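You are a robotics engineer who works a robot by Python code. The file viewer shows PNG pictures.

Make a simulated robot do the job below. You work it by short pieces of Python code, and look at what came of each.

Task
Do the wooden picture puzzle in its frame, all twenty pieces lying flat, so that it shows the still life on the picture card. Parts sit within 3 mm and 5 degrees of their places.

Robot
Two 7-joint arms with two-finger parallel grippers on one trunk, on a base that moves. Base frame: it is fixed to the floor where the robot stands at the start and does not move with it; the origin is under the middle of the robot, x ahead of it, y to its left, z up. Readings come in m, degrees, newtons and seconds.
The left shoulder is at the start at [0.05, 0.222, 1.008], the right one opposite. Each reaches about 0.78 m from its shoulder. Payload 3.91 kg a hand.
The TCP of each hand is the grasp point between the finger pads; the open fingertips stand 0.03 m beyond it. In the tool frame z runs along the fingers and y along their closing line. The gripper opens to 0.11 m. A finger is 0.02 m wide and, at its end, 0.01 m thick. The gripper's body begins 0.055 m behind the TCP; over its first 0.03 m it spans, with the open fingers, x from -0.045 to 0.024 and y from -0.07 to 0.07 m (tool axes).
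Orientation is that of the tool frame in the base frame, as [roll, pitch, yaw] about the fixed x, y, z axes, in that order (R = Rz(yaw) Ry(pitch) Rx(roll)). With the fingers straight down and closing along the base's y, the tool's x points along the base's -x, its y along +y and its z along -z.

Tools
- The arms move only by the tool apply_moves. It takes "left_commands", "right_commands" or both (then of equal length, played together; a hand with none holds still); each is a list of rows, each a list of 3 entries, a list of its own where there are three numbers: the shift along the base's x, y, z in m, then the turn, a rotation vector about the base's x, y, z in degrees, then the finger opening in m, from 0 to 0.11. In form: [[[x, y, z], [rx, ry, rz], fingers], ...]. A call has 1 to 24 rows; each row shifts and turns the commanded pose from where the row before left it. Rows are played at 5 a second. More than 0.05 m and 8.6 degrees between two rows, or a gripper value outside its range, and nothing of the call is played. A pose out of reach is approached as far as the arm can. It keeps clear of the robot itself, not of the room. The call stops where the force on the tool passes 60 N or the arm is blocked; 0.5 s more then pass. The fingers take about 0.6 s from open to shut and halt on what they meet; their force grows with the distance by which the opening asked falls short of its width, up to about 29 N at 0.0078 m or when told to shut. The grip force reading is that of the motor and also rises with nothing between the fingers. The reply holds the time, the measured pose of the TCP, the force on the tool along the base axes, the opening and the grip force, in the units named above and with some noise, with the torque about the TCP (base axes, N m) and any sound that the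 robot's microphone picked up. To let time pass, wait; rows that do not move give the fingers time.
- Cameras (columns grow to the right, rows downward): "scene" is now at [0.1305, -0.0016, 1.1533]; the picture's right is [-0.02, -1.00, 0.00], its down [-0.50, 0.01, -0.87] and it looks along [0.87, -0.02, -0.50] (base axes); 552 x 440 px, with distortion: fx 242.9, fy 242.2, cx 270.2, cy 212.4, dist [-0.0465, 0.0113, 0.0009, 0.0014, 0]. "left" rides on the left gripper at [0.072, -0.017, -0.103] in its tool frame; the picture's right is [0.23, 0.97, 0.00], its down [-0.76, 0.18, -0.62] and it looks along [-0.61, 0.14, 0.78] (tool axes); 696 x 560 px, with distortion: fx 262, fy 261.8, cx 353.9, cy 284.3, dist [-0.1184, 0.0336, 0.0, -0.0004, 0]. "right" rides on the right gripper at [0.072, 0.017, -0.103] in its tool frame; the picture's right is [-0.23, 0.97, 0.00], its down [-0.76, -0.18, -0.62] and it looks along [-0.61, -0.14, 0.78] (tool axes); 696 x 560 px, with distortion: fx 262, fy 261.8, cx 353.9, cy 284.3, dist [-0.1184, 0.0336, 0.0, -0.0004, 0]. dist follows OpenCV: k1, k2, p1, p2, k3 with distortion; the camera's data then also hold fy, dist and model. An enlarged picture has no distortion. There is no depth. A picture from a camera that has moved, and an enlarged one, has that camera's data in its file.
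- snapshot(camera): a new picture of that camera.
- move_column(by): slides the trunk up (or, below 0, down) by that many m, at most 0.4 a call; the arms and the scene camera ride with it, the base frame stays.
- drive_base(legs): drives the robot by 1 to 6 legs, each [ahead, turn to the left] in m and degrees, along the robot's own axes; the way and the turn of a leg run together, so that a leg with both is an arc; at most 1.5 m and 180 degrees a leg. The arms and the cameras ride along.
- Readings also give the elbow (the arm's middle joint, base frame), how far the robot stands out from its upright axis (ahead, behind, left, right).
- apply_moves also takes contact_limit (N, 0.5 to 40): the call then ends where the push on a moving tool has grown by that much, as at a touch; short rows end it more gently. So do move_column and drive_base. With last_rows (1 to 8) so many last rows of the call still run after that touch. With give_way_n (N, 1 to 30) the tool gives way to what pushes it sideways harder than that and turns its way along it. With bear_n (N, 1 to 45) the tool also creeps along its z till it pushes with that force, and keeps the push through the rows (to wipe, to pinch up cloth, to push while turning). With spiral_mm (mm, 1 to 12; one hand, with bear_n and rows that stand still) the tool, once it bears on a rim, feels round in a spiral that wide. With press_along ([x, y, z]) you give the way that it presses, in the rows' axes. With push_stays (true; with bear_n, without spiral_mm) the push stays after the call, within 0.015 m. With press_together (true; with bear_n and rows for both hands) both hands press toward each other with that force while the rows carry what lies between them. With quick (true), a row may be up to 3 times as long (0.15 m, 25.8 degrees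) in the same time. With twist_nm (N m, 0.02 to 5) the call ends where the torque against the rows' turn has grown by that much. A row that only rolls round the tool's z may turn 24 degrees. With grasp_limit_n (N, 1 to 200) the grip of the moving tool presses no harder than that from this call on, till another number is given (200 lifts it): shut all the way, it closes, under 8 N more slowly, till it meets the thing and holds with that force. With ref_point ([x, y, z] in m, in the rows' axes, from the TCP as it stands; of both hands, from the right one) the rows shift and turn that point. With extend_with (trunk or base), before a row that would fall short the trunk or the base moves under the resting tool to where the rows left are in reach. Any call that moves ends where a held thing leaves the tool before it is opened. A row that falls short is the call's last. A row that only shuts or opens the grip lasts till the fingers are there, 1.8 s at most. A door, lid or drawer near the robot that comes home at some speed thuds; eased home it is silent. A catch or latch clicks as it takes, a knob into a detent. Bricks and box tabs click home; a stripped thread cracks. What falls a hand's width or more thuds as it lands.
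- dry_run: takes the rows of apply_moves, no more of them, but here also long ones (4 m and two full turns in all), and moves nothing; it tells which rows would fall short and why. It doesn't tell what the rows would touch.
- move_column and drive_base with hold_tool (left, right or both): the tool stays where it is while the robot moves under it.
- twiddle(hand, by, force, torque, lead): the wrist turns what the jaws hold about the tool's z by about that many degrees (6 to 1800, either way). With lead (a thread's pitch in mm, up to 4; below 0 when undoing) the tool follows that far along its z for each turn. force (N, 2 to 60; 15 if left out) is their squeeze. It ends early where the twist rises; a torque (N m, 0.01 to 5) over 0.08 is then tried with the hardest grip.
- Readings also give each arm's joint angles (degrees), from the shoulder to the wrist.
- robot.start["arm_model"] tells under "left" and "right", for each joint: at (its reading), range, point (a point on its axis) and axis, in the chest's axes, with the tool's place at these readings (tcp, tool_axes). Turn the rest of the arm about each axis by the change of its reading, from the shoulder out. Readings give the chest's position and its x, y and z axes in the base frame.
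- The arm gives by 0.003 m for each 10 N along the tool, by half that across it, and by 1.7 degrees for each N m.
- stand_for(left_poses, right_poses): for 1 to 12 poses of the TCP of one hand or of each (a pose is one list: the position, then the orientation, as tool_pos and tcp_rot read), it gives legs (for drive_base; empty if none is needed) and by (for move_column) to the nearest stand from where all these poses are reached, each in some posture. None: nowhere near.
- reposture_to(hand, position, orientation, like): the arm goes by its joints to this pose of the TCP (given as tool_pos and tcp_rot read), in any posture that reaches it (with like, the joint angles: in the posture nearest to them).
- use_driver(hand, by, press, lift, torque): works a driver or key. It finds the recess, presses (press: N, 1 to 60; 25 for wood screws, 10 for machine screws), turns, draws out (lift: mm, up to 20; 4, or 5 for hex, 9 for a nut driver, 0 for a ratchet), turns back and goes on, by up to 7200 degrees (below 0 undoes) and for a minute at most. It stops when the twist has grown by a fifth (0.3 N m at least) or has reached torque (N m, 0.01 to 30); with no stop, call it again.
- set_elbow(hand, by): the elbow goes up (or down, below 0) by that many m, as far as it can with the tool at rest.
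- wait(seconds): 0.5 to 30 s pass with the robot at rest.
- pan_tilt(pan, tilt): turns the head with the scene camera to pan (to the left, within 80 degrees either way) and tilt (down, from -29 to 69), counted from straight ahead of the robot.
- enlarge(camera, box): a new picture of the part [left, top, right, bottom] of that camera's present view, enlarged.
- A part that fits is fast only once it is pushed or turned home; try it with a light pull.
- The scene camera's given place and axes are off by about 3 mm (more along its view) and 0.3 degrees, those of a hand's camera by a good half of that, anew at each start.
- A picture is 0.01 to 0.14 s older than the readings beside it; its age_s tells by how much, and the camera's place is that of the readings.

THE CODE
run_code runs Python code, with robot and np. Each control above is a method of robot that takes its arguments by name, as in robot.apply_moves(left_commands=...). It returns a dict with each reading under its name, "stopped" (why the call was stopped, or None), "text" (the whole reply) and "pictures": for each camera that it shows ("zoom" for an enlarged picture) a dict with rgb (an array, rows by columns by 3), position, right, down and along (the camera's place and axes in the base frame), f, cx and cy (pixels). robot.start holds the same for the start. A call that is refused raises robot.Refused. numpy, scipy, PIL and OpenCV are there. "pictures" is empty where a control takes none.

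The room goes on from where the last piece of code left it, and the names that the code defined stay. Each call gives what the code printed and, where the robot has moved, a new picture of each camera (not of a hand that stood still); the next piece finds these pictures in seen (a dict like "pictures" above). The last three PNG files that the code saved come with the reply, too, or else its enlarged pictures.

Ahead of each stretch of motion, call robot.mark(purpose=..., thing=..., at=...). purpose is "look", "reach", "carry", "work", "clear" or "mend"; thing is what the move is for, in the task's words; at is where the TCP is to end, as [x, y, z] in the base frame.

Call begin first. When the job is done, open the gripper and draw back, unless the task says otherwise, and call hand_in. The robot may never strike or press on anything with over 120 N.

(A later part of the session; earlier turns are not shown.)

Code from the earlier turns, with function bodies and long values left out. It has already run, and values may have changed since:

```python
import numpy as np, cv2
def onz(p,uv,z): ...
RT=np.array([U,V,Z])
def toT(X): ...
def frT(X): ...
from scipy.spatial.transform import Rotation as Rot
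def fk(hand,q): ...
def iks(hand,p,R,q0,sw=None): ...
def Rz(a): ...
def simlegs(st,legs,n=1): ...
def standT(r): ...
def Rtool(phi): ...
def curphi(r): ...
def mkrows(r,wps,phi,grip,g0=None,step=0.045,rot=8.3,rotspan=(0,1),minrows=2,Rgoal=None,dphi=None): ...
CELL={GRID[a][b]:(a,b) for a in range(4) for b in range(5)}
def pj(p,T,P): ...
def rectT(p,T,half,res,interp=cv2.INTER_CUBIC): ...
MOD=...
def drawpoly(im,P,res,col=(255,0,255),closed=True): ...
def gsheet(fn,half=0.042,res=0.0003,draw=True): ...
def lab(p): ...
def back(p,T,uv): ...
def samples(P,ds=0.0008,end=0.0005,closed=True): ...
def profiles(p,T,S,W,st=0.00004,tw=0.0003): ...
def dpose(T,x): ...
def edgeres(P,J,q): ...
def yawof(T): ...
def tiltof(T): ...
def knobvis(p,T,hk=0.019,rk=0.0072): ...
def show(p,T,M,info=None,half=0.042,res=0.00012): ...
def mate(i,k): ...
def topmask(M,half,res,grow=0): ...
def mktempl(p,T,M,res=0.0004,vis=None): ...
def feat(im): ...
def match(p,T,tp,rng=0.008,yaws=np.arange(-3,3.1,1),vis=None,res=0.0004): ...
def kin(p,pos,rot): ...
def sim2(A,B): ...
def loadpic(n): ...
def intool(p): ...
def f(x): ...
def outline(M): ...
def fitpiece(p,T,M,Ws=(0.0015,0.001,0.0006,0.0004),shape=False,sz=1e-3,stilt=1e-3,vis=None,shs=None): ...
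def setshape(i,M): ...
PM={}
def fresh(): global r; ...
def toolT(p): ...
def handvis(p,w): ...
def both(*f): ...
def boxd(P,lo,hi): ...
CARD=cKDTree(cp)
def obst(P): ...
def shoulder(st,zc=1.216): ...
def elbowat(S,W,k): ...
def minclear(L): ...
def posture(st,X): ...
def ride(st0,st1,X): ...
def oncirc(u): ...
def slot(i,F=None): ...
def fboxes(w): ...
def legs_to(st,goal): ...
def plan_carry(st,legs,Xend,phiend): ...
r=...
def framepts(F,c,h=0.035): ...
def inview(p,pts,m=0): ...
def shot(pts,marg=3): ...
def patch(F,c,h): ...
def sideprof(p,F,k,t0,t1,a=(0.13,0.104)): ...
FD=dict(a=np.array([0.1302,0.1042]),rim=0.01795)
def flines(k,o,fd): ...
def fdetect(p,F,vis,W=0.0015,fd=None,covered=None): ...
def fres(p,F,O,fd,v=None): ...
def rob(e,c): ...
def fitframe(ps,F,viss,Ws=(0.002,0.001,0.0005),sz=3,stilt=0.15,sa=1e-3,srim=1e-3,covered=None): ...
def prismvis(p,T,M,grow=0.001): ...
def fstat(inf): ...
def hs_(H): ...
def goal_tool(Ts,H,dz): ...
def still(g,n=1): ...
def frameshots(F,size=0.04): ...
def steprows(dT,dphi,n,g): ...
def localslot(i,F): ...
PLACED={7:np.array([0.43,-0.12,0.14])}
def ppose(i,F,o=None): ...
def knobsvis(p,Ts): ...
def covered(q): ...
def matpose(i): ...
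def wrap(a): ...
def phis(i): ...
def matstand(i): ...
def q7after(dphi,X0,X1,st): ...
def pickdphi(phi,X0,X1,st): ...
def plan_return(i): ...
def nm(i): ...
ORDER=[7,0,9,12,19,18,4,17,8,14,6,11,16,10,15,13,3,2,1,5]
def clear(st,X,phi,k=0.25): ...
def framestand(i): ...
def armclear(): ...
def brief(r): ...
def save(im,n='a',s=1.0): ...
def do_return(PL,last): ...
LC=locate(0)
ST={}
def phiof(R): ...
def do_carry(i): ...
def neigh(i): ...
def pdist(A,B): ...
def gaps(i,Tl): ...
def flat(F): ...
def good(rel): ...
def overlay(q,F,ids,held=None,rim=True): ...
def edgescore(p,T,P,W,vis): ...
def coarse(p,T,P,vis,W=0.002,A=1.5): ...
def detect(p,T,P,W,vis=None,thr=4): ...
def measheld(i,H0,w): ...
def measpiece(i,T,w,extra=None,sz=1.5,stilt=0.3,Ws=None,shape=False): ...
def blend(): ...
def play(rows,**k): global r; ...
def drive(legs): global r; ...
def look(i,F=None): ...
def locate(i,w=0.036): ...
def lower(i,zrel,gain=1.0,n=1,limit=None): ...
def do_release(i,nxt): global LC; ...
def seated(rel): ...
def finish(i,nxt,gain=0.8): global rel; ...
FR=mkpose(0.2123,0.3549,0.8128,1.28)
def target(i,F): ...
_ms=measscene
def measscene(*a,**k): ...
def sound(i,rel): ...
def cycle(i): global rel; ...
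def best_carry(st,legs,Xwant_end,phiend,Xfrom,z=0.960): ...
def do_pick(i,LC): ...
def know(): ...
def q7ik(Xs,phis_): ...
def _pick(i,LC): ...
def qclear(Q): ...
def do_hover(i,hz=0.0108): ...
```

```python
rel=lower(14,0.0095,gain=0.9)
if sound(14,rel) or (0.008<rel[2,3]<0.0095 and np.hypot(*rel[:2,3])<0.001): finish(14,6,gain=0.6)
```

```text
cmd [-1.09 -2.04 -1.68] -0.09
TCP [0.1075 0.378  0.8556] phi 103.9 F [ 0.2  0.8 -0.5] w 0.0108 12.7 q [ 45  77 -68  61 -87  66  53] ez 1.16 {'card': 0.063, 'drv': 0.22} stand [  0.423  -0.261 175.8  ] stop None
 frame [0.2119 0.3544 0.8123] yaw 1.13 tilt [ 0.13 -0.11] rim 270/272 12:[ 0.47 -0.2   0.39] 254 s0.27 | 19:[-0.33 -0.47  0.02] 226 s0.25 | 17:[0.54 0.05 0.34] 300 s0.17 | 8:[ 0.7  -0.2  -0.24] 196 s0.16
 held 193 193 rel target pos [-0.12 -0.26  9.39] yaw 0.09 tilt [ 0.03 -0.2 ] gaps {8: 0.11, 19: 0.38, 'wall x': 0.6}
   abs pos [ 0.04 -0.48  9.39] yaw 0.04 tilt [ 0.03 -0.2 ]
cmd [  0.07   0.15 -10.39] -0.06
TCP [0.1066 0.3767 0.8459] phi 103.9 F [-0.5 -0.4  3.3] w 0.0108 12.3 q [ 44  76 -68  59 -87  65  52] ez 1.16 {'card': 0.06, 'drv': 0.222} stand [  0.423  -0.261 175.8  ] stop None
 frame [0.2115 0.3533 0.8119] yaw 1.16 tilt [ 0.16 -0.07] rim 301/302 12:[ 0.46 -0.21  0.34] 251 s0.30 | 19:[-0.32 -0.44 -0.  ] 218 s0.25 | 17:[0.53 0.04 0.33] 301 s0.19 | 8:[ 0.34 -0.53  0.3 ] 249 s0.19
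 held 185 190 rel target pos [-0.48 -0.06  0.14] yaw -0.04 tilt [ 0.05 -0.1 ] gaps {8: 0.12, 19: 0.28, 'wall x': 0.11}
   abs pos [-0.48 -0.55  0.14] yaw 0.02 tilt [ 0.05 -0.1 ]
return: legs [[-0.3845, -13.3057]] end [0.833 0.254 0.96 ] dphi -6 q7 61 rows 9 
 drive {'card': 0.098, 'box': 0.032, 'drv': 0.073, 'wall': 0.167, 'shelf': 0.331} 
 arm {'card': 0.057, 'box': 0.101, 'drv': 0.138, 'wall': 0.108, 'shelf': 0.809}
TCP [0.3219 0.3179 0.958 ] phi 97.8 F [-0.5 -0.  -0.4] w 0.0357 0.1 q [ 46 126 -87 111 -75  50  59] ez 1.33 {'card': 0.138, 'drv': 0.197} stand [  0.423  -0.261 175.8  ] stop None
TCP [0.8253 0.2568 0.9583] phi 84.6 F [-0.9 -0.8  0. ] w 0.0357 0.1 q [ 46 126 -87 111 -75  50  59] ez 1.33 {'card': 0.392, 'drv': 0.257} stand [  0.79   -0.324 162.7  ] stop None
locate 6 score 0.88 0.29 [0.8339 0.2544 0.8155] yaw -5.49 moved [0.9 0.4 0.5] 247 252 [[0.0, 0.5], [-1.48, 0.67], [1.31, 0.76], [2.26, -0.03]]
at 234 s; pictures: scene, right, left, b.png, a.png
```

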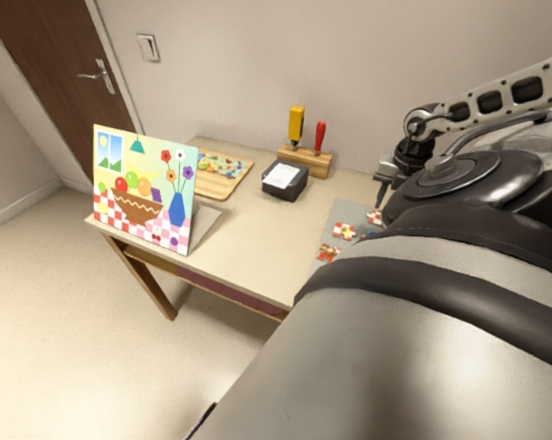

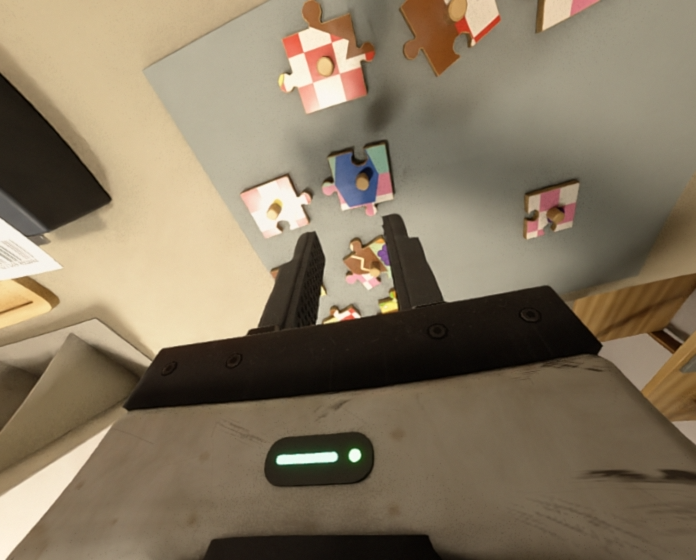

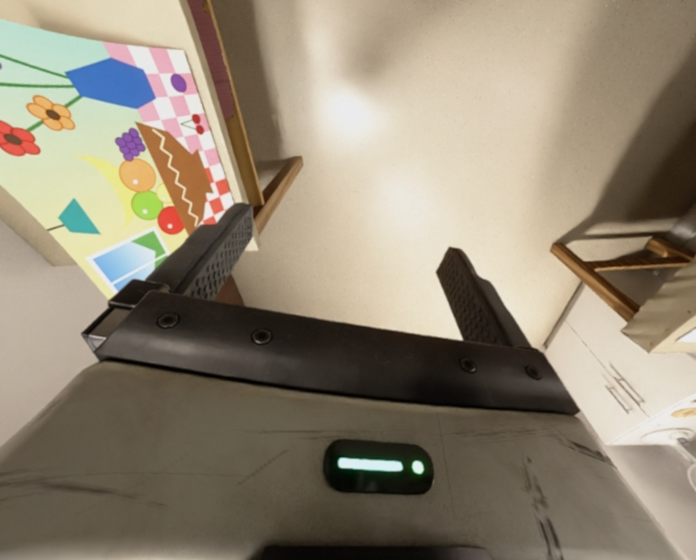

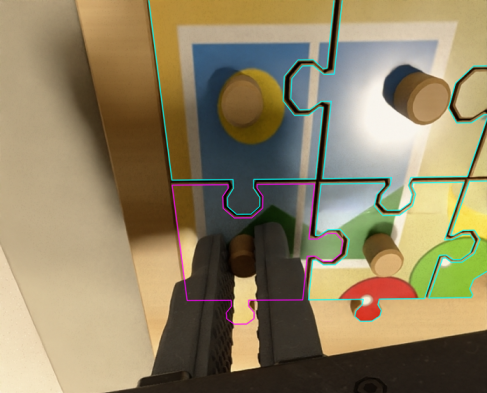

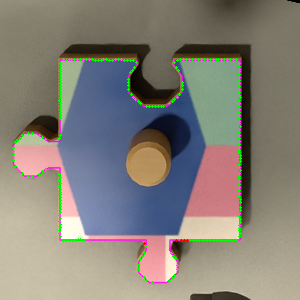

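```python
def sweptarm(legs):
    st=standT(r);S=shoulder(st,r['chest position'][2]);W=toT(r['right_tool_pos'])+[0,0,.19];E=toT(r['right_elbow']);t=np.linspace(0,1,20)[:,None]
    P=np.r_[S+(E-S)*t,E+(W-E)*t];rad=np.r_[[0.06]*20,np.linspace(0.06,0.045,20)];out=[]
    for s in simlegs(st,legs,12):
        Q=np.array([ride(st,s,x) for x in P]);out.append({n:float((d-rad).min()) for n,d in obst(Q).items()})
    return minclear(out)
_drive=drive
def drive(legs):
    m=sweptarm(legs);assert min(m.values())>0.04,m
    return _drive(legs)
_plan_return=plan_return
def plan_return(i):
    PL=_plan_return(i);X=toT(r['right_tool_pos'])+np.cumsum([np.array(a[0])@RT.T for a in PL['rows']],0);ph=curphi(r)+np.cumsum([a[1][2] for a in PL['rows']])
    Q=q7ik(X,ph);qc=qclear(Q);assert qc['card']>0.03 and np.abs(Q[:,6]).max()<168,(qc,Q[-1]);return PL
def cycle(i):
    global rel
    k=ORDER.index(i);nxt=ORDER[k+1] if k<19 else None
    do_pick(i,LC);do_carry(i);rel=do_hover(i)
    if 0.002<np.hypot(*rel[:2,3])<0.004 and all(j in ST['offs'] for j in neigh(i)) and rel[2,3]>0.0088:
        rel=lower(i,min(0.0097,rel[2,3]),gain=0.9)
    if sound(i,rel): finish(i,nxt)
    else: print('CHECK')
cycle(6)
```

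```text
predicted q [  44.  112. -103.  103.  -82.   33.   63.] extra turn 0
 before closing pos [-0.42 -0.77 32.76] yaw 90.09 tilt [-0.03  0.13] 160 161 q [  42  111 -101  102  -81   32   62]
 held pos [-0.53  0.   32.56] yaw 90.14 tilt [-0. -0.] 190 190 0.0109
carry: legs [[0.1564, 5.9509]] end [0.3168 0.3318 0.96  ] dphi 1 q7 73 rows 10 0.032 0.026
TCP [0.5339 0.3212 0.9611] phi 85.1 F [-0.3  0.2 -0.2] w 0.0109 13.2 q [  57   70  -57   68 -101   88   72] ez 1.17 {'card': 0.18, 'drv': 0.153} stand [  0.792  -0.327 162.6  ] stop None
TCP [0.3136 0.3293 0.9601] phi 91.4 F [-1.1 -0.4 -1. ] w 0.0109 13.4 q [  57   70  -57   68 -101   88   72] ez 1.16 {'card': 0.108, 'drv': 0.179} stand [  0.64   -0.286 169.   ] stop None
 held pos [-0.51 -0.   32.61] yaw 90.09 tilt [-0.05 -0.02] 198 hand-card 0.077 arm-card 0.067
TCP [0.3168 0.3328 0.8561] phi 91.4 F [ 0.  -0.1 -0.1] w 0.0109 13.9 q [  48   64  -59   58 -101   74   68] ez 1.13 {'card': 0.07, 'drv': 0.152} stand [  0.64   -0.285 169.   ] stop None
 frame [0.2127 0.3549 0.8135] yaw 1.34 tilt [ 0.15 -0.16] rim 128/128 18:[ 0.53 -0.57 -0.06] 203 s0.31 | 4:[ 0.49 -0.18 -0.39] 229 s0.29
 held 189 189 rel target pos [-0.6   1.44 10.26] yaw -0.02 tilt [ 0.13 -0.25] gaps {18: -0.88, 'wall x': 1.06}
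   abs pos [-0.45  1.02 10.26] yaw -0.04 tilt [ 0.13 -0.25]
cmd [  0.51  -1.14 -11.26] 0.02
TCP [0.317  0.3303 0.8457] phi 91.4 F [-0.7  1.3  2.1] w 0.0109 13.7 q [  47   63  -59   57 -101   73   68] ez 1.12 {'card': 0.065, 'drv': 0.153} stand [  0.64   -0.285 169.   ] stop None
 frame [0.2118 0.3539 0.8132] yaw 1.33 tilt [ 0.17 -0.09] rim 154/154 18:[ 0.5  -0.37 -0.01] 221 s0.24 | 4:[ 0.51 -0.42 -0.4 ] 251 s0.27
 held 191 191 rel target pos [ 0.39 -0.13  0.25] yaw -0.01 tilt [ 0.13 -0.43] gaps {18: 0.65, 'wall x': 0.06}
   abs pos [ 0.54 -0.4   0.25] yaw -0.01 tilt [ 0.13 -0.43]
return: legs [[-0.1772, -8.166]] end [0.7412 0.2169 0.96  ] dphi -53 q7 136 rows 8 
 drive {'card': 0.074, 'box': 0.042, 'drv': 0.161, 'wall': 0.266, 'shelf': 0.373} 
 arm {'card': 0.066, 'box': 0.027, 'drv': 0.099, 'wall': 0.156, 'shelf': 0.611}
TCP [0.4959 0.2484 0.9603] phi 38.2 F [-0.7 -0.5  0. ] w 0.0357 0.0 q [ 39 113 -67 116 -84  59 136] ez 1.29 {'card': 0.111, 'drv': 0.216} stand [  0.64   -0.285 169.   ] stop None
TCP [0.7488 0.2166 0.9615] phi 29.9 F [ 0.7 -0.4  0.1] w 0.0357 0.0 q [ 39 113 -67 116 -84  59 136] ez 1.30 {'card': 0.312, 'drv': 0.259} stand [  0.812  -0.339 160.8  ] stop None
locate 11 score 0.89 0.19 [0.8178 0.1572 0.8149] yaw -73.17 moved [ 1.6  0.3 -0.3] 283 290 [[-1.32, 0.68], [2.23, 0.08], [2.36, 0.97], [-0.05, 0.7]]
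at 250 s; pictures: scene, right, left, b.png, a.png
```

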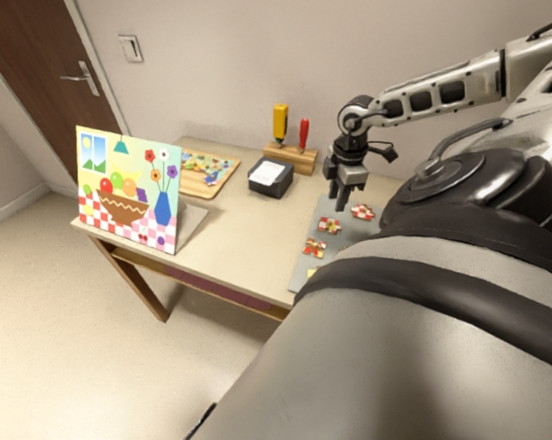

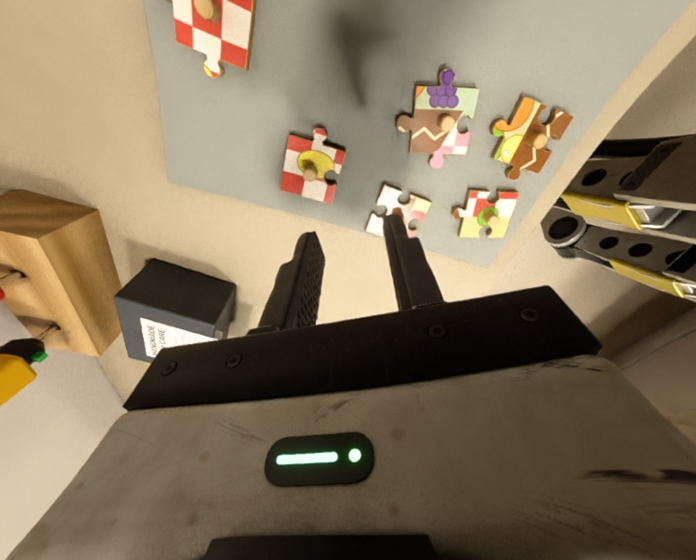

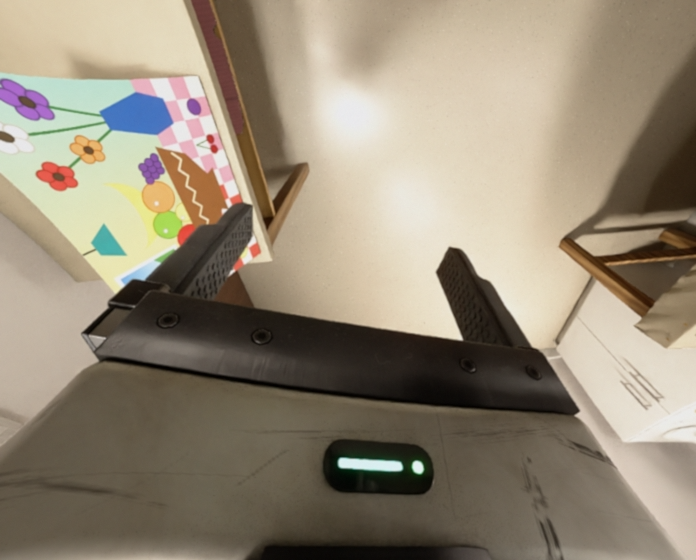

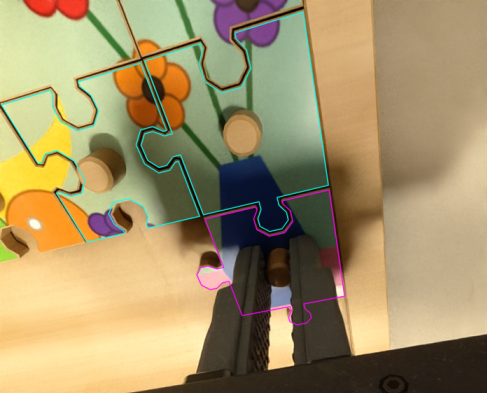

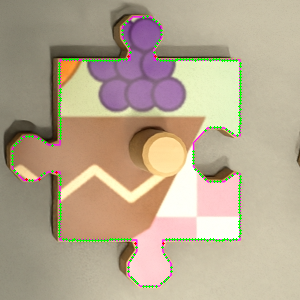

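```python
_ff=fitframe
def fitframe(ps,F,viss,**k):
    try: return _ff(ps,F,viss,**k)
    except ValueError: return F,FD,None
_coarse=coarse
def coarse(p,T,P,vis,W=0.0028,A=1.5): return _coarse(p,T,P,vis,W,A)
def measscene(F,w,held=None,near=None,ids=None,**k):
    if ids is None and near is not None:
        ids=[j for j in PLACED if j!=near and abs(CELL[j][0]-CELL[near][0])<=2 and abs(CELL[j][1]-CELL[near][1])<=2 and abs(CELL[j][0]-CELL[near][0])+abs(CELL[j][1]-CELL[near][1])<=3]
    F,offs,ps=_ms(F,w,held=held,near=near,ids=ids,sp=0.3,**k);ST['offs']=offs;return F,offs,ps
cycle(11)
```

```text
predicted q [  33.  109.  -91.  121. -109.   34.  153.] extra turn 0
 before closing pos [ 0.73  0.18 31.68] yaw 103.03 tilt [-0.01  0.24] 183 186 q [  31  108  -90  121 -110   34  154]
 held pos [ 0.74 -0.09 31.3 ] yaw 103.10 tilt [0.02 0.56] 166 167 0.0107
carry: legs [[0.2212, 9.0956]] end [0.2651 0.3294 0.96  ] dphi 65 q7 75 rows 10 0.032 0.029
TCP [0.5765 0.3185 0.9627] phi 95.6 F [ 0.1 -0.8  0.1] w 0.0106 13.5 q [  54   69  -50   68 -103   91   60] ez 1.15 {'card': 0.205, 'drv': 0.156} stand [  0.813  -0.339 160.7  ] stop None
TCP [0.2613 0.33   0.9625] phi 104.6 F [ 0.6 -0.3 -0.9] w 0.0106 13.0 q [  54   69  -50   69 -103   90   60] ez 1.15 {'card': 0.093, 'drv': 0.187} stand [  0.597  -0.278 169.6  ] stop None
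 held pos [ 0.84 -0.1  31.39] yaw 103.14 tilt [0.02 0.64] 166 hand-card 0.073 arm-card 0.05
TCP [0.2664 0.3283 0.8539] phi 104.5 F [-0.   0.5 -0.3] w 0.0106 13.4 q [  44   64  -53   61 -104   76   58] ez 1.12 {'card': 0.054, 'drv': 0.169} stand [  0.597  -0.278 169.6  ] stop None
 frame [0.213  0.3551 0.8122] yaw 1.25 tilt [ 0.08 -0.03] rim 369/415 7:[ 0.36 -0.1   0.23] 134 s0.29 | 0:[ 0.69 -0.43  0.  ] 127 s0.25 | 9:[ 0.83  0.07 -0.04] 143 s0.33 | 18:[ 0.55 -0.08 -0.03] 270 s0.23 | 4:[ 0.58 -0.17 -0.43] 271 s0.21 | 17:[0.47 0.06 0.28] 269 s0.27 | 8:[ 0.24 -0.47  0.27] 283 s0.26 | 6:[0.54 0.01 0.06] 198 s0.21
 held 169 170 rel target pos [ 0.11 -1.02 10.32] yaw 0.16 tilt [ 0.77 -0.17] gaps {6: -0.33, 4: 0.02}
   abs pos [ 0.49 -1.1  10.32] yaw 0.08 tilt [ 0.77 -0.17]
cmd [ -0.11   0.81 -11.32] -0.12
TCP [0.2651 0.3302 0.8435] phi 104.0 F [0.3 0.6 1.4] w 0.0106 12.7 q [  44   62  -53   58 -104   75   57] ez 1.11 {'card': 0.051, 'drv': 0.169} stand [  0.597  -0.278 169.6  ] stop None
 frame [0.213  0.3553 0.8124] yaw 1.24 tilt [ 0.02 -0.02] rim 327/358 7:[ 0.35 -0.12  0.23] 129 s0.31 | 0:[ 0.67 -0.37 -0.08] 125 s0.24 | 9:[ 0.82  0.06 -0.06] 141 s0.34 | 18:[ 0.53 -0.08  0.  ] 269 s0.19 | 4:[ 0.25  0.05 -0.73] 280 s0.21 | 17:[0.47 0.04 0.27] 250 s0.23 | 8:[ 0.26 -0.49  0.28] 281 s0.24 | 6:[ 0.28  0.17 -0.32] 243 s0.15
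 held 165 165 rel target pos [-0.69  0.3  -0.26] yaw -0.27 tilt [ 0.19 -0.15] gaps {6: 0.1, 4: 0.28}
   abs pos [-0.63  0.47 -0.26] yaw -0.49 tilt [ 0.19 -0.15]
return: legs [[-0.3497, -13.6452]] end [0.8316 0.2138 0.96  ] dphi 1 q7 70 rows 6 
 drive {'card': 0.05, 'box': 0.032, 'drv': 0.111, 'wall': 0.208, 'shelf': 0.287} 
 arm {'card': 0.052, 'box': 0.07, 'drv': 0.142, 'wall': 0.155, 'shelf': 0.741}
TCP [0.3612 0.2762 0.961 ] phi 105.1 F [-0.3  0.3 -0.2] w 0.0357 0.0 q [ 36  95 -52 101 -89  73  72] ez 1.23 {'card': 0.106, 'drv': 0.206} stand [  0.597  -0.278 169.6  ] stop None
TCP [0.8263 0.2143 0.9606] phi 91.9 F [-1.4  0.1  0.5] w 0.0357 0.1 q [ 36  95 -52 101 -89  74  72] ez 1.23 {'card': 0.386, 'drv': 0.291} stand [  0.93   -0.382 156.3  ] stop None
locate 16 score 0.89 0.26 [0.8328 0.074  0.8153] yaw 3.26 moved [1.1 0.2 0.1] 128 139 [[-2.4, 0.93], [1.09, 1.12], [1.83, 0.26], [1.15, -0.07]]
at 266 s; pictures: scene, right, left, b.png, a.png
```

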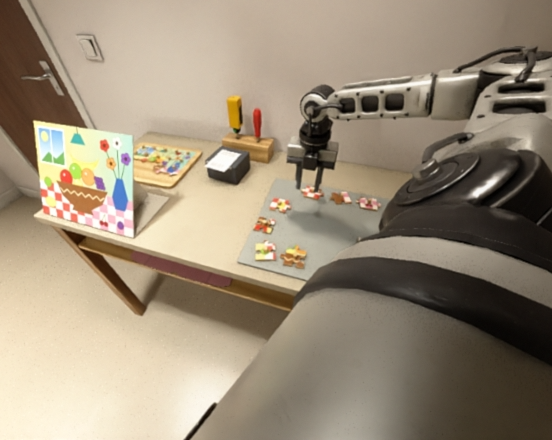

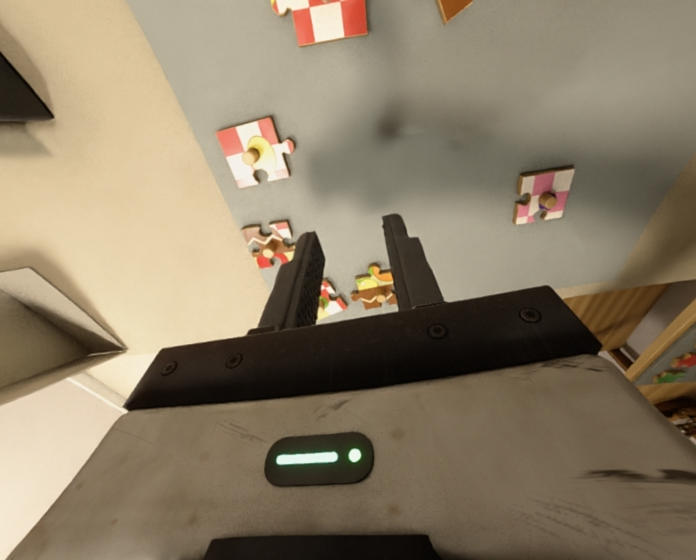

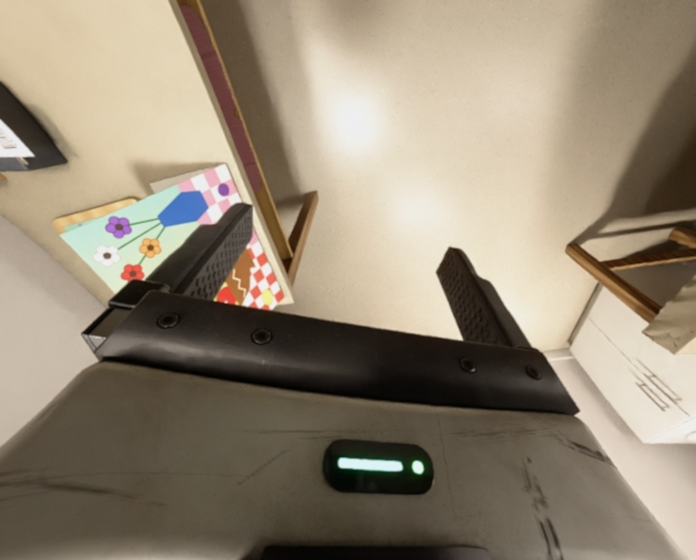

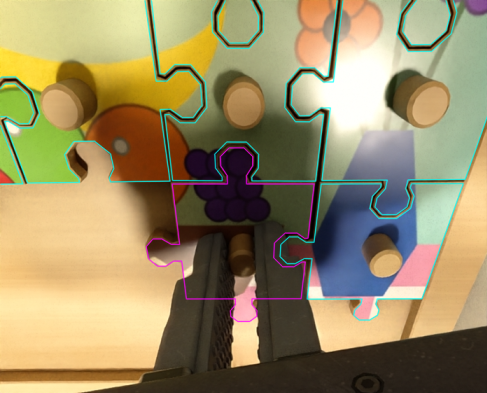

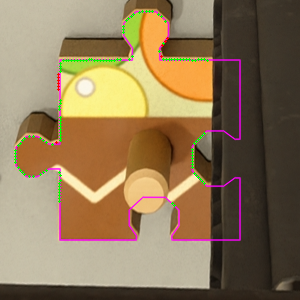

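```python
def predict(i,q0=None):
    st=standT(r);fs=framestand(i);X0=toT(r['right_tool_pos']);Xp=np.r_[matpose(i)[:2,3],0.848]
    Xs=ride(fs,st,slot(i)[:3,3]+[0,0,0.033]);Xc=Xs+[0,0,0.11];ph=curphi(r)
    way=np.r_[np.linspace(X0,Xc,12),np.linspace(Xc,Xs,6)]
    keep=r['right_joint angles']
    if q0 is not None: r['right_joint angles']=list(q0)
    Q=q7ik(way,[ph]*len(way));r['right_joint angles']=keep
    pts=fk('right',Q[-1])[2]@Rz(fs[2]).T+np.r_[fs[:2],1.216];t=np.linspace(0,1,20)[:,None];S,E,W=pts[1],pts[3],pts[5]
    P=np.r_[S+(E-S)*t,E+(W-E)*t];rad=np.r_[[0.06]*20,np.linspace(0.06,0.045,20)]
    return round(float((CARD.query(P)[0]-rad).min()),3),round(float(E[2]),2),np.round(Q[-1]).astype(int)
q=np.array(r['right_joint angles'],float);P,R,pts,_=fk('right',q);print(q,pts[3])
for dz in (0,0.04,0.08):
    q1=iks('right',P,R,q,sw=pts[3][2]+dz)[0];print(dz,np.round(q1),[(i,)+predict(i,q1)[:2] for i in ORDER[12:]])
save(np.zeros((8,8,3),np.uint8))
```

```text
[ 36.3  94.9 -52.3 101.1 -89.3  73.5  72.2] [ 0.0541 -0.5201  0.0151]
0 [ 36.  95. -52. 101. -89.  74.  72.] [(16, 0.029, 1.11), (10, 0.015, 1.11), (15, 0.015, 1.11), (13, 0.044, 1.11), (3, 0.037, 1.11), (2, 0.028, 1.11), (1, 0.025, 1.11), (5, 0.013, 1.11)]
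0.04 [ -0. 102. -23. 101. -82.  64.  71.] [(16, 0.005, 1.07), (10, -0.017, 1.07), (15, -0.02, 1.07), (13, 0.035, 1.06), (3, 0.02, 1.06), (2, 0.005, 1.07), (1, -0.011, 1.07), (5, -0.027, 1.07)]
0.08 [-13. 111. -20. 101. -73.  55.  69.] [(16, 0.077, 1.21), (10, 0.078, 1.21), (15, 0.078, 1.21), (13, 0.057, 1.24), (3, 0.058, 1.24), (2, 0.056, 1.24), (1, 0.056, 1.24), (5, 0.054, 1.23)]
at 266 s; pictures: a.png
```

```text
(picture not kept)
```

```python
def pred_at(fs,Xg,phig):
    st=standT(r);X0=toT(r['right_tool_pos']);Xs=ride(fs,st,Xg-[0,0,0.012]);way=np.r_[np.linspace(X0,Xs+[0,0,0.05],6),[Xs]]
    Q=q7ik(way,[phig+st[2]-fs[2]]*len(way));out=[];t=np.linspace(0,1,20)[:,None]
    for q in Q:
        pts=fk('right',q)[2]@Rz(fs[2]).T+np.r_[fs[:2],1.216];S,E,W=pts[1],pts[3],pts[5]
        P=np.r_[S+(E-S)*t,E+(W-E)*t];out.append((CARD.query(P)[0]-np.r_[[0.06]*20,np.linspace(0.06,0.045,20)]).min())
    return min(out)
def do_carry(i,stop_before_drive=False):
    global r
    H=ST['H'];st=standT(r);goal=framestand(i);legs=legs_to(st,goal);X0=toT(r['right_tool_pos'])
    Xg,phig=goal_tool(slot(i),H,0.012)
    Xe,Xc,ph,mc=best_carry(st,legs,np.r_[Xg[:2],0.958],phig,X0);dphi=pickdphi(ph,X0,Xc,st)
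    rows,X,Rs=mkrows(r,[X0+[0,0,0.10],Xc],ph,0.0,rotspan=(0.16,1) if abs(dphi)>40 else (0.3,1),dphi=dphi)
    mc2=minclear([clear(st,x,phiof(R)) for x,R in zip(X,Rs)]);Q=q7ik(X,[phiof(R) for R in Rs])
    print('carry: legs',legs,'end',Xe,'dphi %.0f'%dphi,'rows',len(rows),min(mc.values()),min(mc2.values()));assert min(mc2.values())>0.02 and np.abs(Q[:,6]).max()<168
    robot.mark(purpose='carry',thing=nm(i),at=list(frT(Xg-[0,0,0.012])))
    play(rows);brief(r);assert not r['stopped'] and np.linalg.norm(toT(r['right_tool_pos'])-Xc)<0.006
    e=simlegs(st,legs)[-1];c=pred_at(e,Xg,phig);print(' predicted arm-card %.3f'%c)
    if c<0.04:
        r=robot.set_elbow(hand='right',by=0.08);blend();brief(r);c=pred_at(e,Xg,phig);print(' after raising elbow %.3f'%c);assert c>0.04
    drive(legs);brief(r);assert not r['stopped']
do_pick(16,LC);do_carry(16);rel=do_hover(16)
```

```text
predicted q [  26.   87.  -64.  121. -114.   60.  104.] extra turn 0
 before closing pos [ 0.59  0.63 33.38] yaw 88.87 tilt [0.11 0.06] 170 173 q [  25   88  -63  121 -115   60  104]
 held pos [ 0.46 -0.13 33.13] yaw 88.70 tilt [0.18 0.73] 177 183 0.0108
carry: legs [[0.3771, 14.831]] end [0.213  0.3284 0.96  ] dphi -17 rows 9 0.032 0.107
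TCP [0.7409 0.2931 0.9588] phi 75.2 F [-0.6  0.4  0.4] w 0.0108 13.6 q [  51   68  -45   67 -106   91   75] ez 1.14 {'card': 0.324, 'drv': 0.19} stand [  0.931  -0.382 156.3  ] stop None
 predicted arm-card 0.026
TCP [0.7417 0.2937 0.9577] phi 75.3 F [-0.1  0.2  0.1] w 0.0108 13.0 q [  98   70 -117   67  -80   73   76] ez 1.23 {'card': 0.324, 'drv': 0.189} stand [  0.931  -0.382 156.3  ] stop None
 after raising elbow 0.068
TCP [0.2188 0.3235 0.9588] phi 90.1 F [-0.1  0.3 -1.3] w 0.0108 13.2 q [  98   70 -117   67  -80   74   76] ez 1.22 {'card': 0.123, 'drv': 0.222} stand [  0.575  -0.28  171.6  ] stop None
 held pos [ 0.52 -0.11 33.24] yaw 88.67 tilt [0.05 0.52] 185 hand-card 0.064 arm-card 0.066
TCP [0.2136 0.3288 0.8578] phi 90.1 F [0.3 0.5 0. ] w 0.0108 13.3 q [  80   62 -116   54  -72   60   69] ez 1.19 {'card': 0.075, 'drv': 0.206} stand [  0.574  -0.28  171.6  ] stop None
 frame [0.2131 0.3542 0.8136] yaw 1.17 tilt [-0.06 -0.07] rim 307/327 0:[ 0.7  -0.39 -0.14] 106 s0.34 | 9:[ 0.87  0.   -0.04] 161 s0.31 | 12:[ 0.41 -0.25  0.38] 173 s0.25 | 18:[ 0.52 -0.12  0.02] 238 s0.19 | 4:[ 0.22  0.09 -0.71] 255 s0.27 | 17:[0.46 0.02 0.24] 210 s0.27 | 8:[ 0.28 -0.54  0.29] 282 s0.25 | 14:[-0.49 -0.58 -0.01] 267 s0.31 | 6:[ 0.24  0.15 -0.45] 263 s0.20 | 11:[-0.6   0.63 -0.41] 173 s0.20
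 held 186 193 rel target pos [-0.15  0.74 11.  ] yaw 0.29 tilt [0.77 0.25] gaps {11: 0.06, 17: -0.48}
   abs pos [-0.15  1.11 11.  ] yaw 0.25 tilt [0.77 0.25]
at 279 s; pictures: scene, right, left, a.png
```

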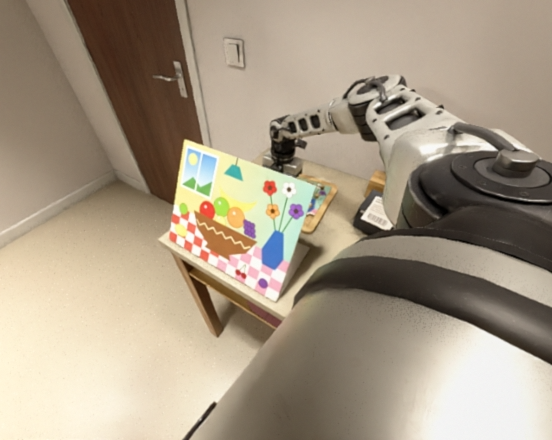

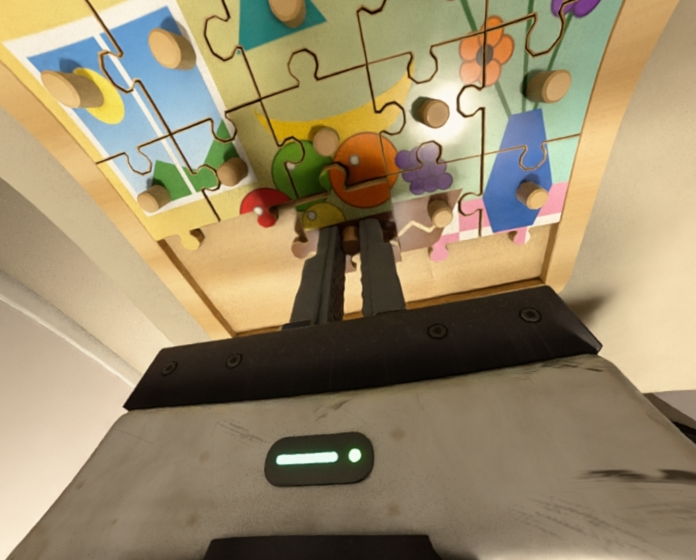

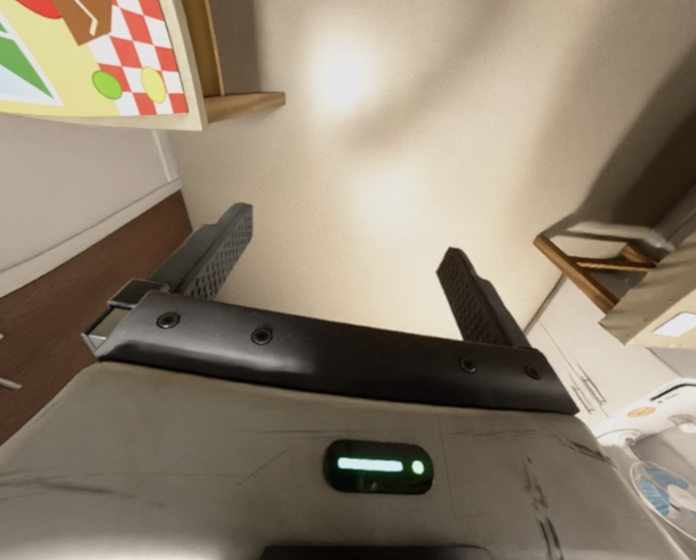

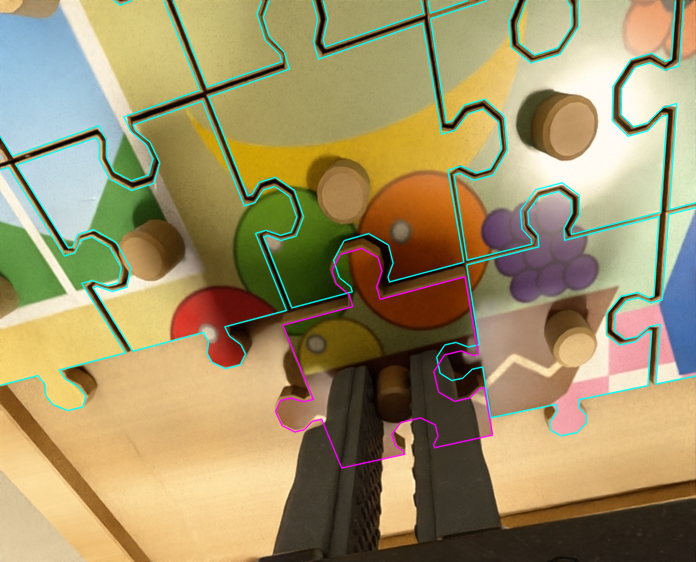

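```python
finish(16,10)
```

```text
cmd [  0.13  -0.59 -12.  ] -0.23
TCP [0.2139 0.3279 0.8461] phi 89.6 F [0.6 1.  3. ] w 0.0108 12.4 q [  79   61 -115   53  -71   59   69] ez 1.18 {'card': 0.066, 'drv': 0.207} stand [  0.574  -0.28  171.6  ] stop None
 frame [0.2125 0.3548 0.8133] yaw 1.25 tilt [ 0.05 -0.05] rim 270/287 0:[ 0.7  -0.29 -0.18] 91 s0.38 | 9:[ 0.85  0.09 -0.03] 147 s0.34 | 12:[ 0.36 -0.16  0.38] 183 s0.27 | 18:[ 0.54 -0.02  0.01] 225 s0.23 | 4:[ 0.27  0.18 -0.57] 231 s0.27 | 17:[0.54 0.02 0.31] 245 s0.28 | 8:[ 0.24 -0.47  0.28] 281 s0.26 | 14:[-0.49 -0.5  -0.  ] 261 s0.26 | 6:[ 0.23  0.2  -0.42] 259 s0.17 | 11:[ 0.43 -0.06 -0.18] 241 s0.18
 held 183 188 rel target pos [ 0.2  -0.35 -0.23] yaw -0.46 tilt [0.12 0.06] gaps {11: 0.29, 17: 0.31}
   abs pos [ 0.68 -0.32 -0.23] yaw -0.43 tilt [0.12 0.06]
return: legs [[-0.2109, -8.7369]] end [0.6225 0.3009 0.96  ] dphi 170 q7 -93 rows 25 
 drive {'card': 0.06, 'box': 0.032, 'drv': 0.107, 'wall': 0.21, 'shelf': 0.501} 
 arm {'card': 0.052, 'box': 0.098, 'drv': 0.145, 'wall': 0.157, 'shelf': 0.785}
TCP [0.3228 0.3153 0.9592] phi 260.5 F [ 0.8  0.6 -0.1] w 0.0359 0.0 q [  91   93 -105   90  -90   77  -91] ez 1.22 {'card': 0.125, 'drv': 0.187} stand [  0.574  -0.28  171.6  ] stop None
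TCP [0.6249 0.2985 0.9587] phi 251.5 F [ 0.3 -0.5 -0.5] w 0.0359 0.0 q [  91   92 -105   90  -90   77  -91] ez 1.22 {'card': 0.227, 'drv': 0.171} stand [  0.776  -0.325 162.7  ] stop None
locate 10 score 0.91 0.28 [0.7247 0.1605 0.8156] yaw 177.59 moved [ 2.2 -0.4  0.4] 272 288 [[-1.8, 0.2], [-2.2, 0.25], [1.99, 0.08], [0.25, 0.91]]
at 289 s; pictures: scene, right, left, b.png, a.png
```

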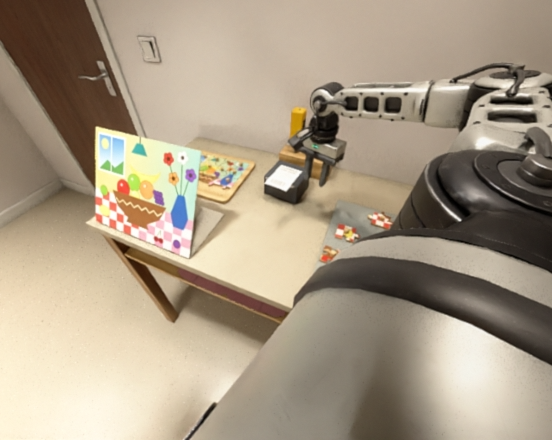

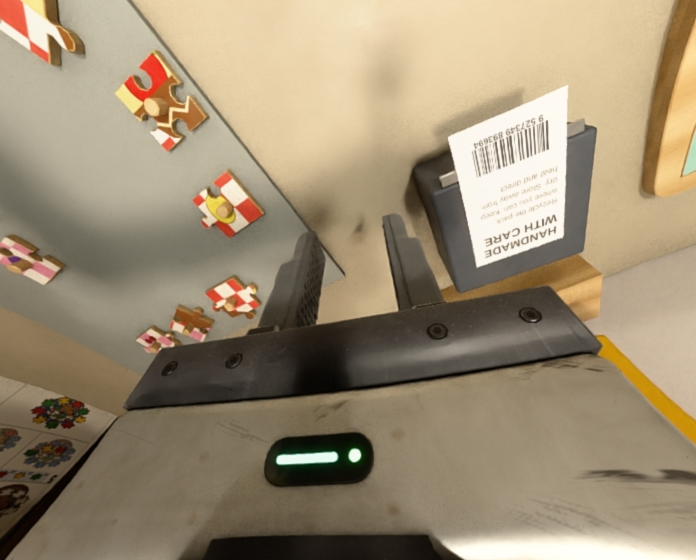

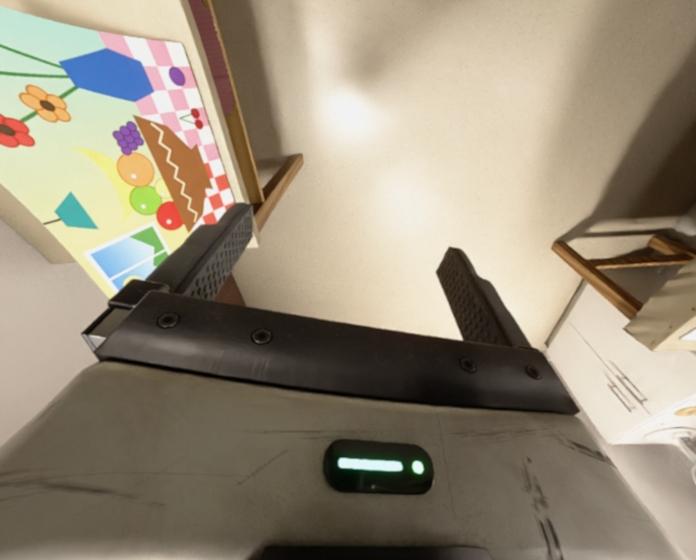

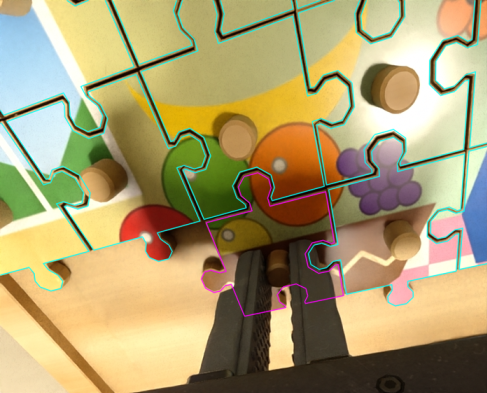

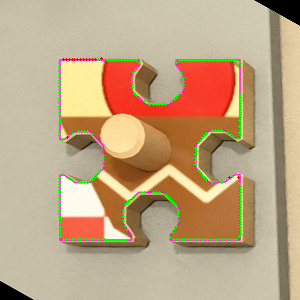

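```python
pr=kin(dict(seen['right']),r['right_tool_pos'],r['right_tcp_rot'])
print(toT(onz(pr,[(447,122),(567,87),(597,127),(414,165),(458,291),(584,252)],0.868)))
def obst(P):
    return dict(card=CARD.query(P)[0],box=boxd(P,[0.455,0.28,0.8],[0.60,0.45,0.882]),drv=boxd(P,[0.46,0.485,0.8],[0.66,0.57,1.04]),wall=0.59-P[:,1],shelf=1.44-P[:,0])
cycle(10)
```

```text
[[0.5433 0.2849 0.868 ]
 [0.4691 0.3041 0.868 ]
 [0.4525 0.339  0.868 ]
 [0.574  0.2992 0.868 ]
 [0.5844 0.4295 0.868 ]
 [0.465  0.4485 0.868 ]]
 predicted q [  83.  107. -126.  121. -113.   53.  -68.] extra turn 0
 before closing pos [-0.46 -0.92 32.75] yaw 73.96 tilt [0.13 0.16] 184 187 q [  81  106 -124  120 -112   53  -68]
 held pos [-0.31  0.02 32.37] yaw 74.21 tilt [-0.13 -0.35] 180 182 0.0105
carry: legs [[0.2535, 10.0222]] end [0.211  0.3081 0.96  ] dphi -186 rows 27 0.035 0.026
TCP [0.5647 0.3013 0.9611] phi 65.7 F [ 0.5 -0.7 -0.6] w 0.0105 12.2 q [ 85  82 -97  81 -89  78  97] ez 1.21 {'card': 0.185, 'drv': 0.17} stand [  0.777  -0.326 162.7  ] stop None
 predicted arm-card 0.057
TCP [0.2069 0.3071 0.9613] phi 75.9 F [ 0.3 -0.3  0.6] w 0.0105 11.9 q [ 85  82 -97  82 -89  78  97] ez 1.21 {'card': 0.12, 'drv': 0.22} stand [  0.53   -0.273 172.9  ] stop None
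 held pos [-0.35  0.02 32.46] yaw 74.21 tilt [-0.1  -0.27] 171 hand-card 0.068 arm-card 0.061
TCP [0.1623 0.3278 0.8562] phi 75.4 F [ 0.6 -0.2  0.3] w 0.0105 11.7 q [ 70  64 -98  55 -82  64  87] ez 1.17 {'card': 0.066, 'drv': 0.22} stand [  0.53   -0.273 172.9  ] stop None
 frame [0.2123 0.3555 0.8132] yaw 1.26 tilt [ 0.13 -0.2 ] rim 435/444 9:[ 0.86  0.05 -0.05] 93 s0.40 | 12:[ 0.44 -0.21  0.39] 186 s0.31 | 19:[-0.33 -0.43 -0.05] 244 s0.38 | 4:[ 0.27  0.17 -0.5 ] 158 s0.31 | 17:[0.54 0.01 0.31] 255 s0.34 | 8:[ 0.25 -0.54  0.24] 228 s0.30 | 14:[-0.52 -0.55  0.  ] 277 s0.34 | 11:[ 0.44 -0.06 -0.22] 279 s0.21 | 16:[ 0.68 -0.21 -0.4 ] 215 s0.25
 held 179 181 rel target pos [ 0.83 -0.63 10.62] yaw -0.04 tilt [-0.14 -0.22] gaps {16: -0.28, 8: -0.32}
   abs pos [ 1.28 -0.86 10.61] yaw -0.07 tilt [-0.14 -0.21]
cmd [ -0.68   0.49 -11.62] 0.03
TCP [0.1609 0.328  0.8457] phi 75.4 F [-0.5  0.9  2.9] w 0.0105 12.1 q [ 69  63 -98  53 -81  63  86] ez 1.16 {'card': 0.06, 'drv': 0.221} stand [  0.53   -0.273 172.9  ] stop None
 frame [0.2127 0.355  0.8134] yaw 1.29 tilt [ 0.11 -0.22] rim 334/338 9:[ 0.89  0.06 -0.05] 78 s0.38 | 12:[ 0.43 -0.19  0.31] 180 s0.30 | 19:[-0.34 -0.42 -0.05] 246 s0.37 | 4:[ 0.31  0.2  -0.46] 143 s0.30 | 17:[0.59 0.01 0.32] 252 s0.30 | 8:[-0.12  0.16 -0.4 ] 239 s0.26 | 14:[-0.37 -0.39  0.34] 279 s0.36 | 11:[ 0.47 -0.05 -0.16] 271 s0.27 | 16:[ 0.   -0.08 -0.67] 262 s0.27
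 held 176 177 rel target pos [-0.5  -0.23 -0.19] yaw 0.15 tilt [ 0.11 -0.22] gaps {16: 0.22, 8: 0.38}
   abs pos [-0.65 -0.04 -0.19] yaw -0.08 tilt [ 0.11 -0.22]
return: legs [[-0.3727, -14.6437]] end [0.7032 0.2705 0.96  ] dphi 121 q7 -23 rows 18 
 drive {'card': 0.054, 'box': 0.035, 'drv': 0.102, 'wall': 0.203, 'shelf': 0.419} 
 arm {'card': 0.051, 'box': 0.21, 'drv': 0.218, 'wall': 0.159, 'shelf': 0.872}
TCP [0.1892 0.2947 0.9598] phi 196.4 F [0.3 0.2 0.6] w 0.036 0.0 q [ 82  79 -94  81 -90  78 -21] ez 1.21 {'card': 0.115, 'drv': 0.224} stand [  0.53   -0.273 172.9  ] stop None
TCP [0.7039 0.2707 0.9583] phi 181.1 F [-0.7 -0.2 -0.4] w 0.036 0.1 q [ 82  79 -94  81 -90  78 -21] ez 1.21 {'card': 0.283, 'drv': 0.199} stand [  0.89   -0.364 157.7  ] stop None
locate 15 score 0.90 0.31 [0.7541 0.0713 0.8154] yaw 107.62 moved [0.9 0.8 0.2] 277 281 [[-2.07, 0.03], [2.19, 0.96], [0.0, 0.5], [0.07, 0.06]]
at 313 s; pictures: scene, right, left, b.png, a.png
```

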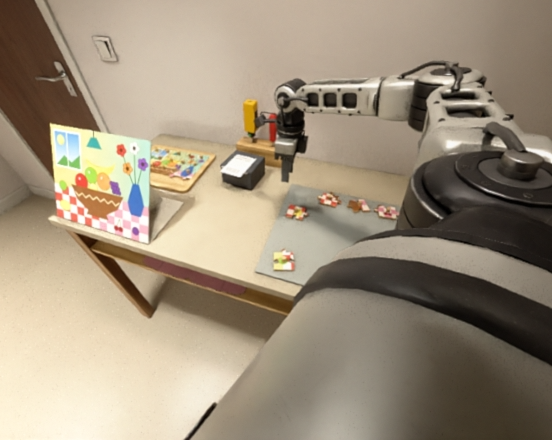

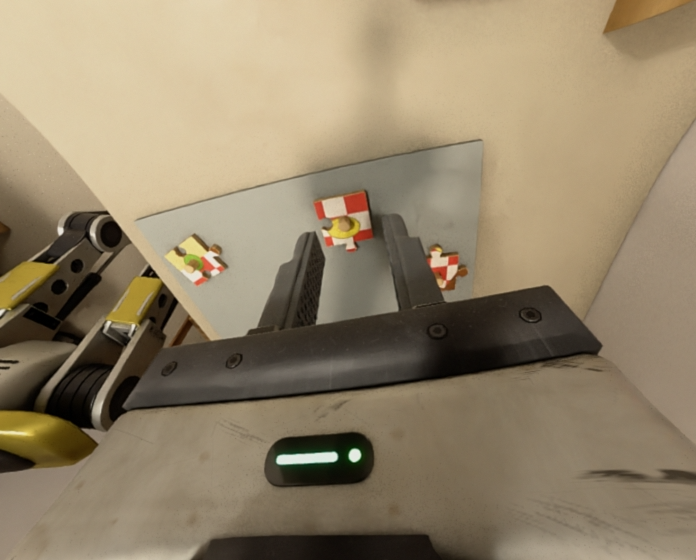

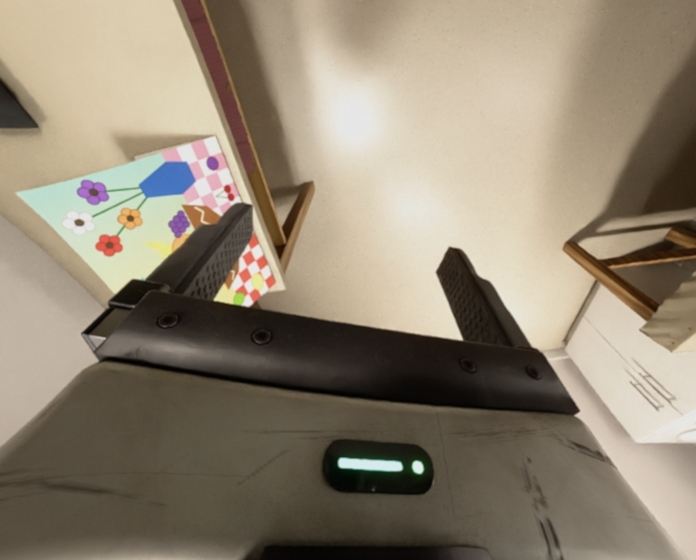

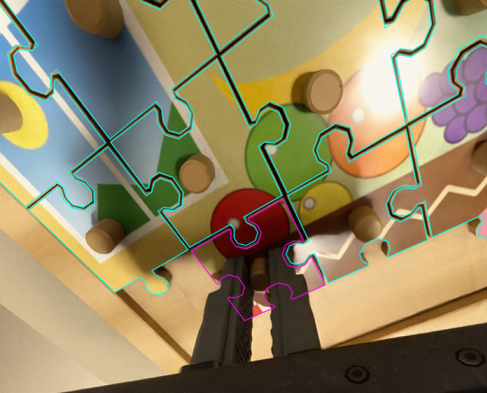

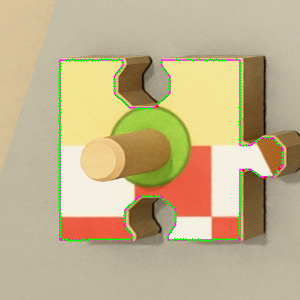

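```python
cycle(15)
```

```text
predicted q [  68.   81. -107.  120. -114.   60.   22.] extra turn 0
 before closing pos [-1.23 -0.79 33.85] yaw 73.40 tilt [0.29 0.11] 182 184 q [  65   82 -103  120 -115   59   22]
 held pos [-1.36 -0.14 33.45] yaw 74.25 tilt [0.31 1.15] 183 183 0.011
carry: legs [[0.4137, 17.0397]] end [0.1094 0.3279 0.96  ] dphi -123 rows 18 0.035 0.071
TCP [0.7007 0.3154 0.9622] phi 58.2 F [-0.1  0.7  0.7] w 0.011 12.2 q [ 81  74 -92  66 -88  79  91] ez 1.20 {'card': 0.299, 'drv': 0.162} stand [  0.89   -0.364 157.7  ] stop None
 predicted arm-card 0.055
TCP [0.1194 0.3317 0.961 ] phi 75.0 F [ 0.3  0.2 -0.5] w 0.011 12.9 q [ 81  74 -92  66 -88  79  91] ez 1.20 {'card': 0.094, 'drv': 0.238} stand [  0.493  -0.271 174.1  ] stop None
 held pos [-1.36 -0.11 33.54] yaw 74.21 tilt [0.12 0.85] 177 hand-card 0.066 arm-card 0.055
TCP [0.1098 0.3277 0.8572] phi 75.6 F [-0.  -0.3 -0.1] w 0.011 12.2 q [ 68  64 -93  54 -84  66  87] ez 1.17 {'card': 0.063, 'drv': 0.239} stand [  0.492  -0.271 174.1  ] stop None
 frame [0.2117 0.354  0.8123] yaw 1.30 tilt [ 0.08 -0.07] rim 261/292 12:[ 0.3  -0.06  0.35] 113 s0.39 | 19:[-0.45 -0.39  0.03] 161 s0.23 | 17:[0.51 0.15 0.33] 171 s0.31 | 8:[-0.2   0.3  -0.37] 271 s0.21 | 14:[-0.44 -0.3   0.33] 216 s0.22 | 16:[-0.05  0.07 -0.67] 278 s0.21 | 10:[-0.7   0.18 -0.07] 221 s0.22
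 held 186 191 rel target pos [ 1.26  0.78 11.23] yaw 0.06 tilt [0.69 0.03] gaps {10: -1.07, 14: -0.91, 'wall x': 1.64}
   abs pos [ 1.11  0.75 11.23] yaw 0.11 tilt [0.69 0.03]
cmd [ -0.99  -0.65 -12.23] -0.05
TCP [0.109  0.3282 0.85  ] phi 75.6 F [ 0.9 -0.1 -0.7] w 0.011 12.3 q [ 67  63 -93  52 -83  65  86] ez 1.16 {'card': 0.058, 'drv': 0.245} stand [  0.492  -0.271 174.1  ] stop stopped in row 6 (right hand): the force on the tool changed by as much as was asked; the commanded pose now lies on the row's line, as far along as the tool got
 frame [0.2126 0.3544 0.8129] yaw 1.24 tilt [ 0.1  -0.13] rim 165/172 12:[ 0.25 -0.04  0.17] 104 s0.42 | 19:[-0.56 -0.15  0.23] 165 s0.22 | 17:[0.43 0.15 0.3 ] 166 s0.33 | 8:[ 0.24  0.57 -0.  ] 260 s0.19 | 14:[-0.55  0.49  0.27] 226 s0.23 | 16:[ 0.62  0.23 -0.01] 281 s0.19 | 10:[-0.01  0.63 -1.41] 256 s0.22
 held 189 190 rel target pos [-0.31 -0.14  4.13] yaw 0.55 tilt [-0.12 -0.72] gaps {10: 0.12, 14: 0.51, 'wall x': -0.0}
   abs pos [-0.46  0.67  4.13] yaw 0.30 tilt [-0.13 -0.72]
NOT SEATED
at 328 s; pictures: scene, right, left, a.png
```

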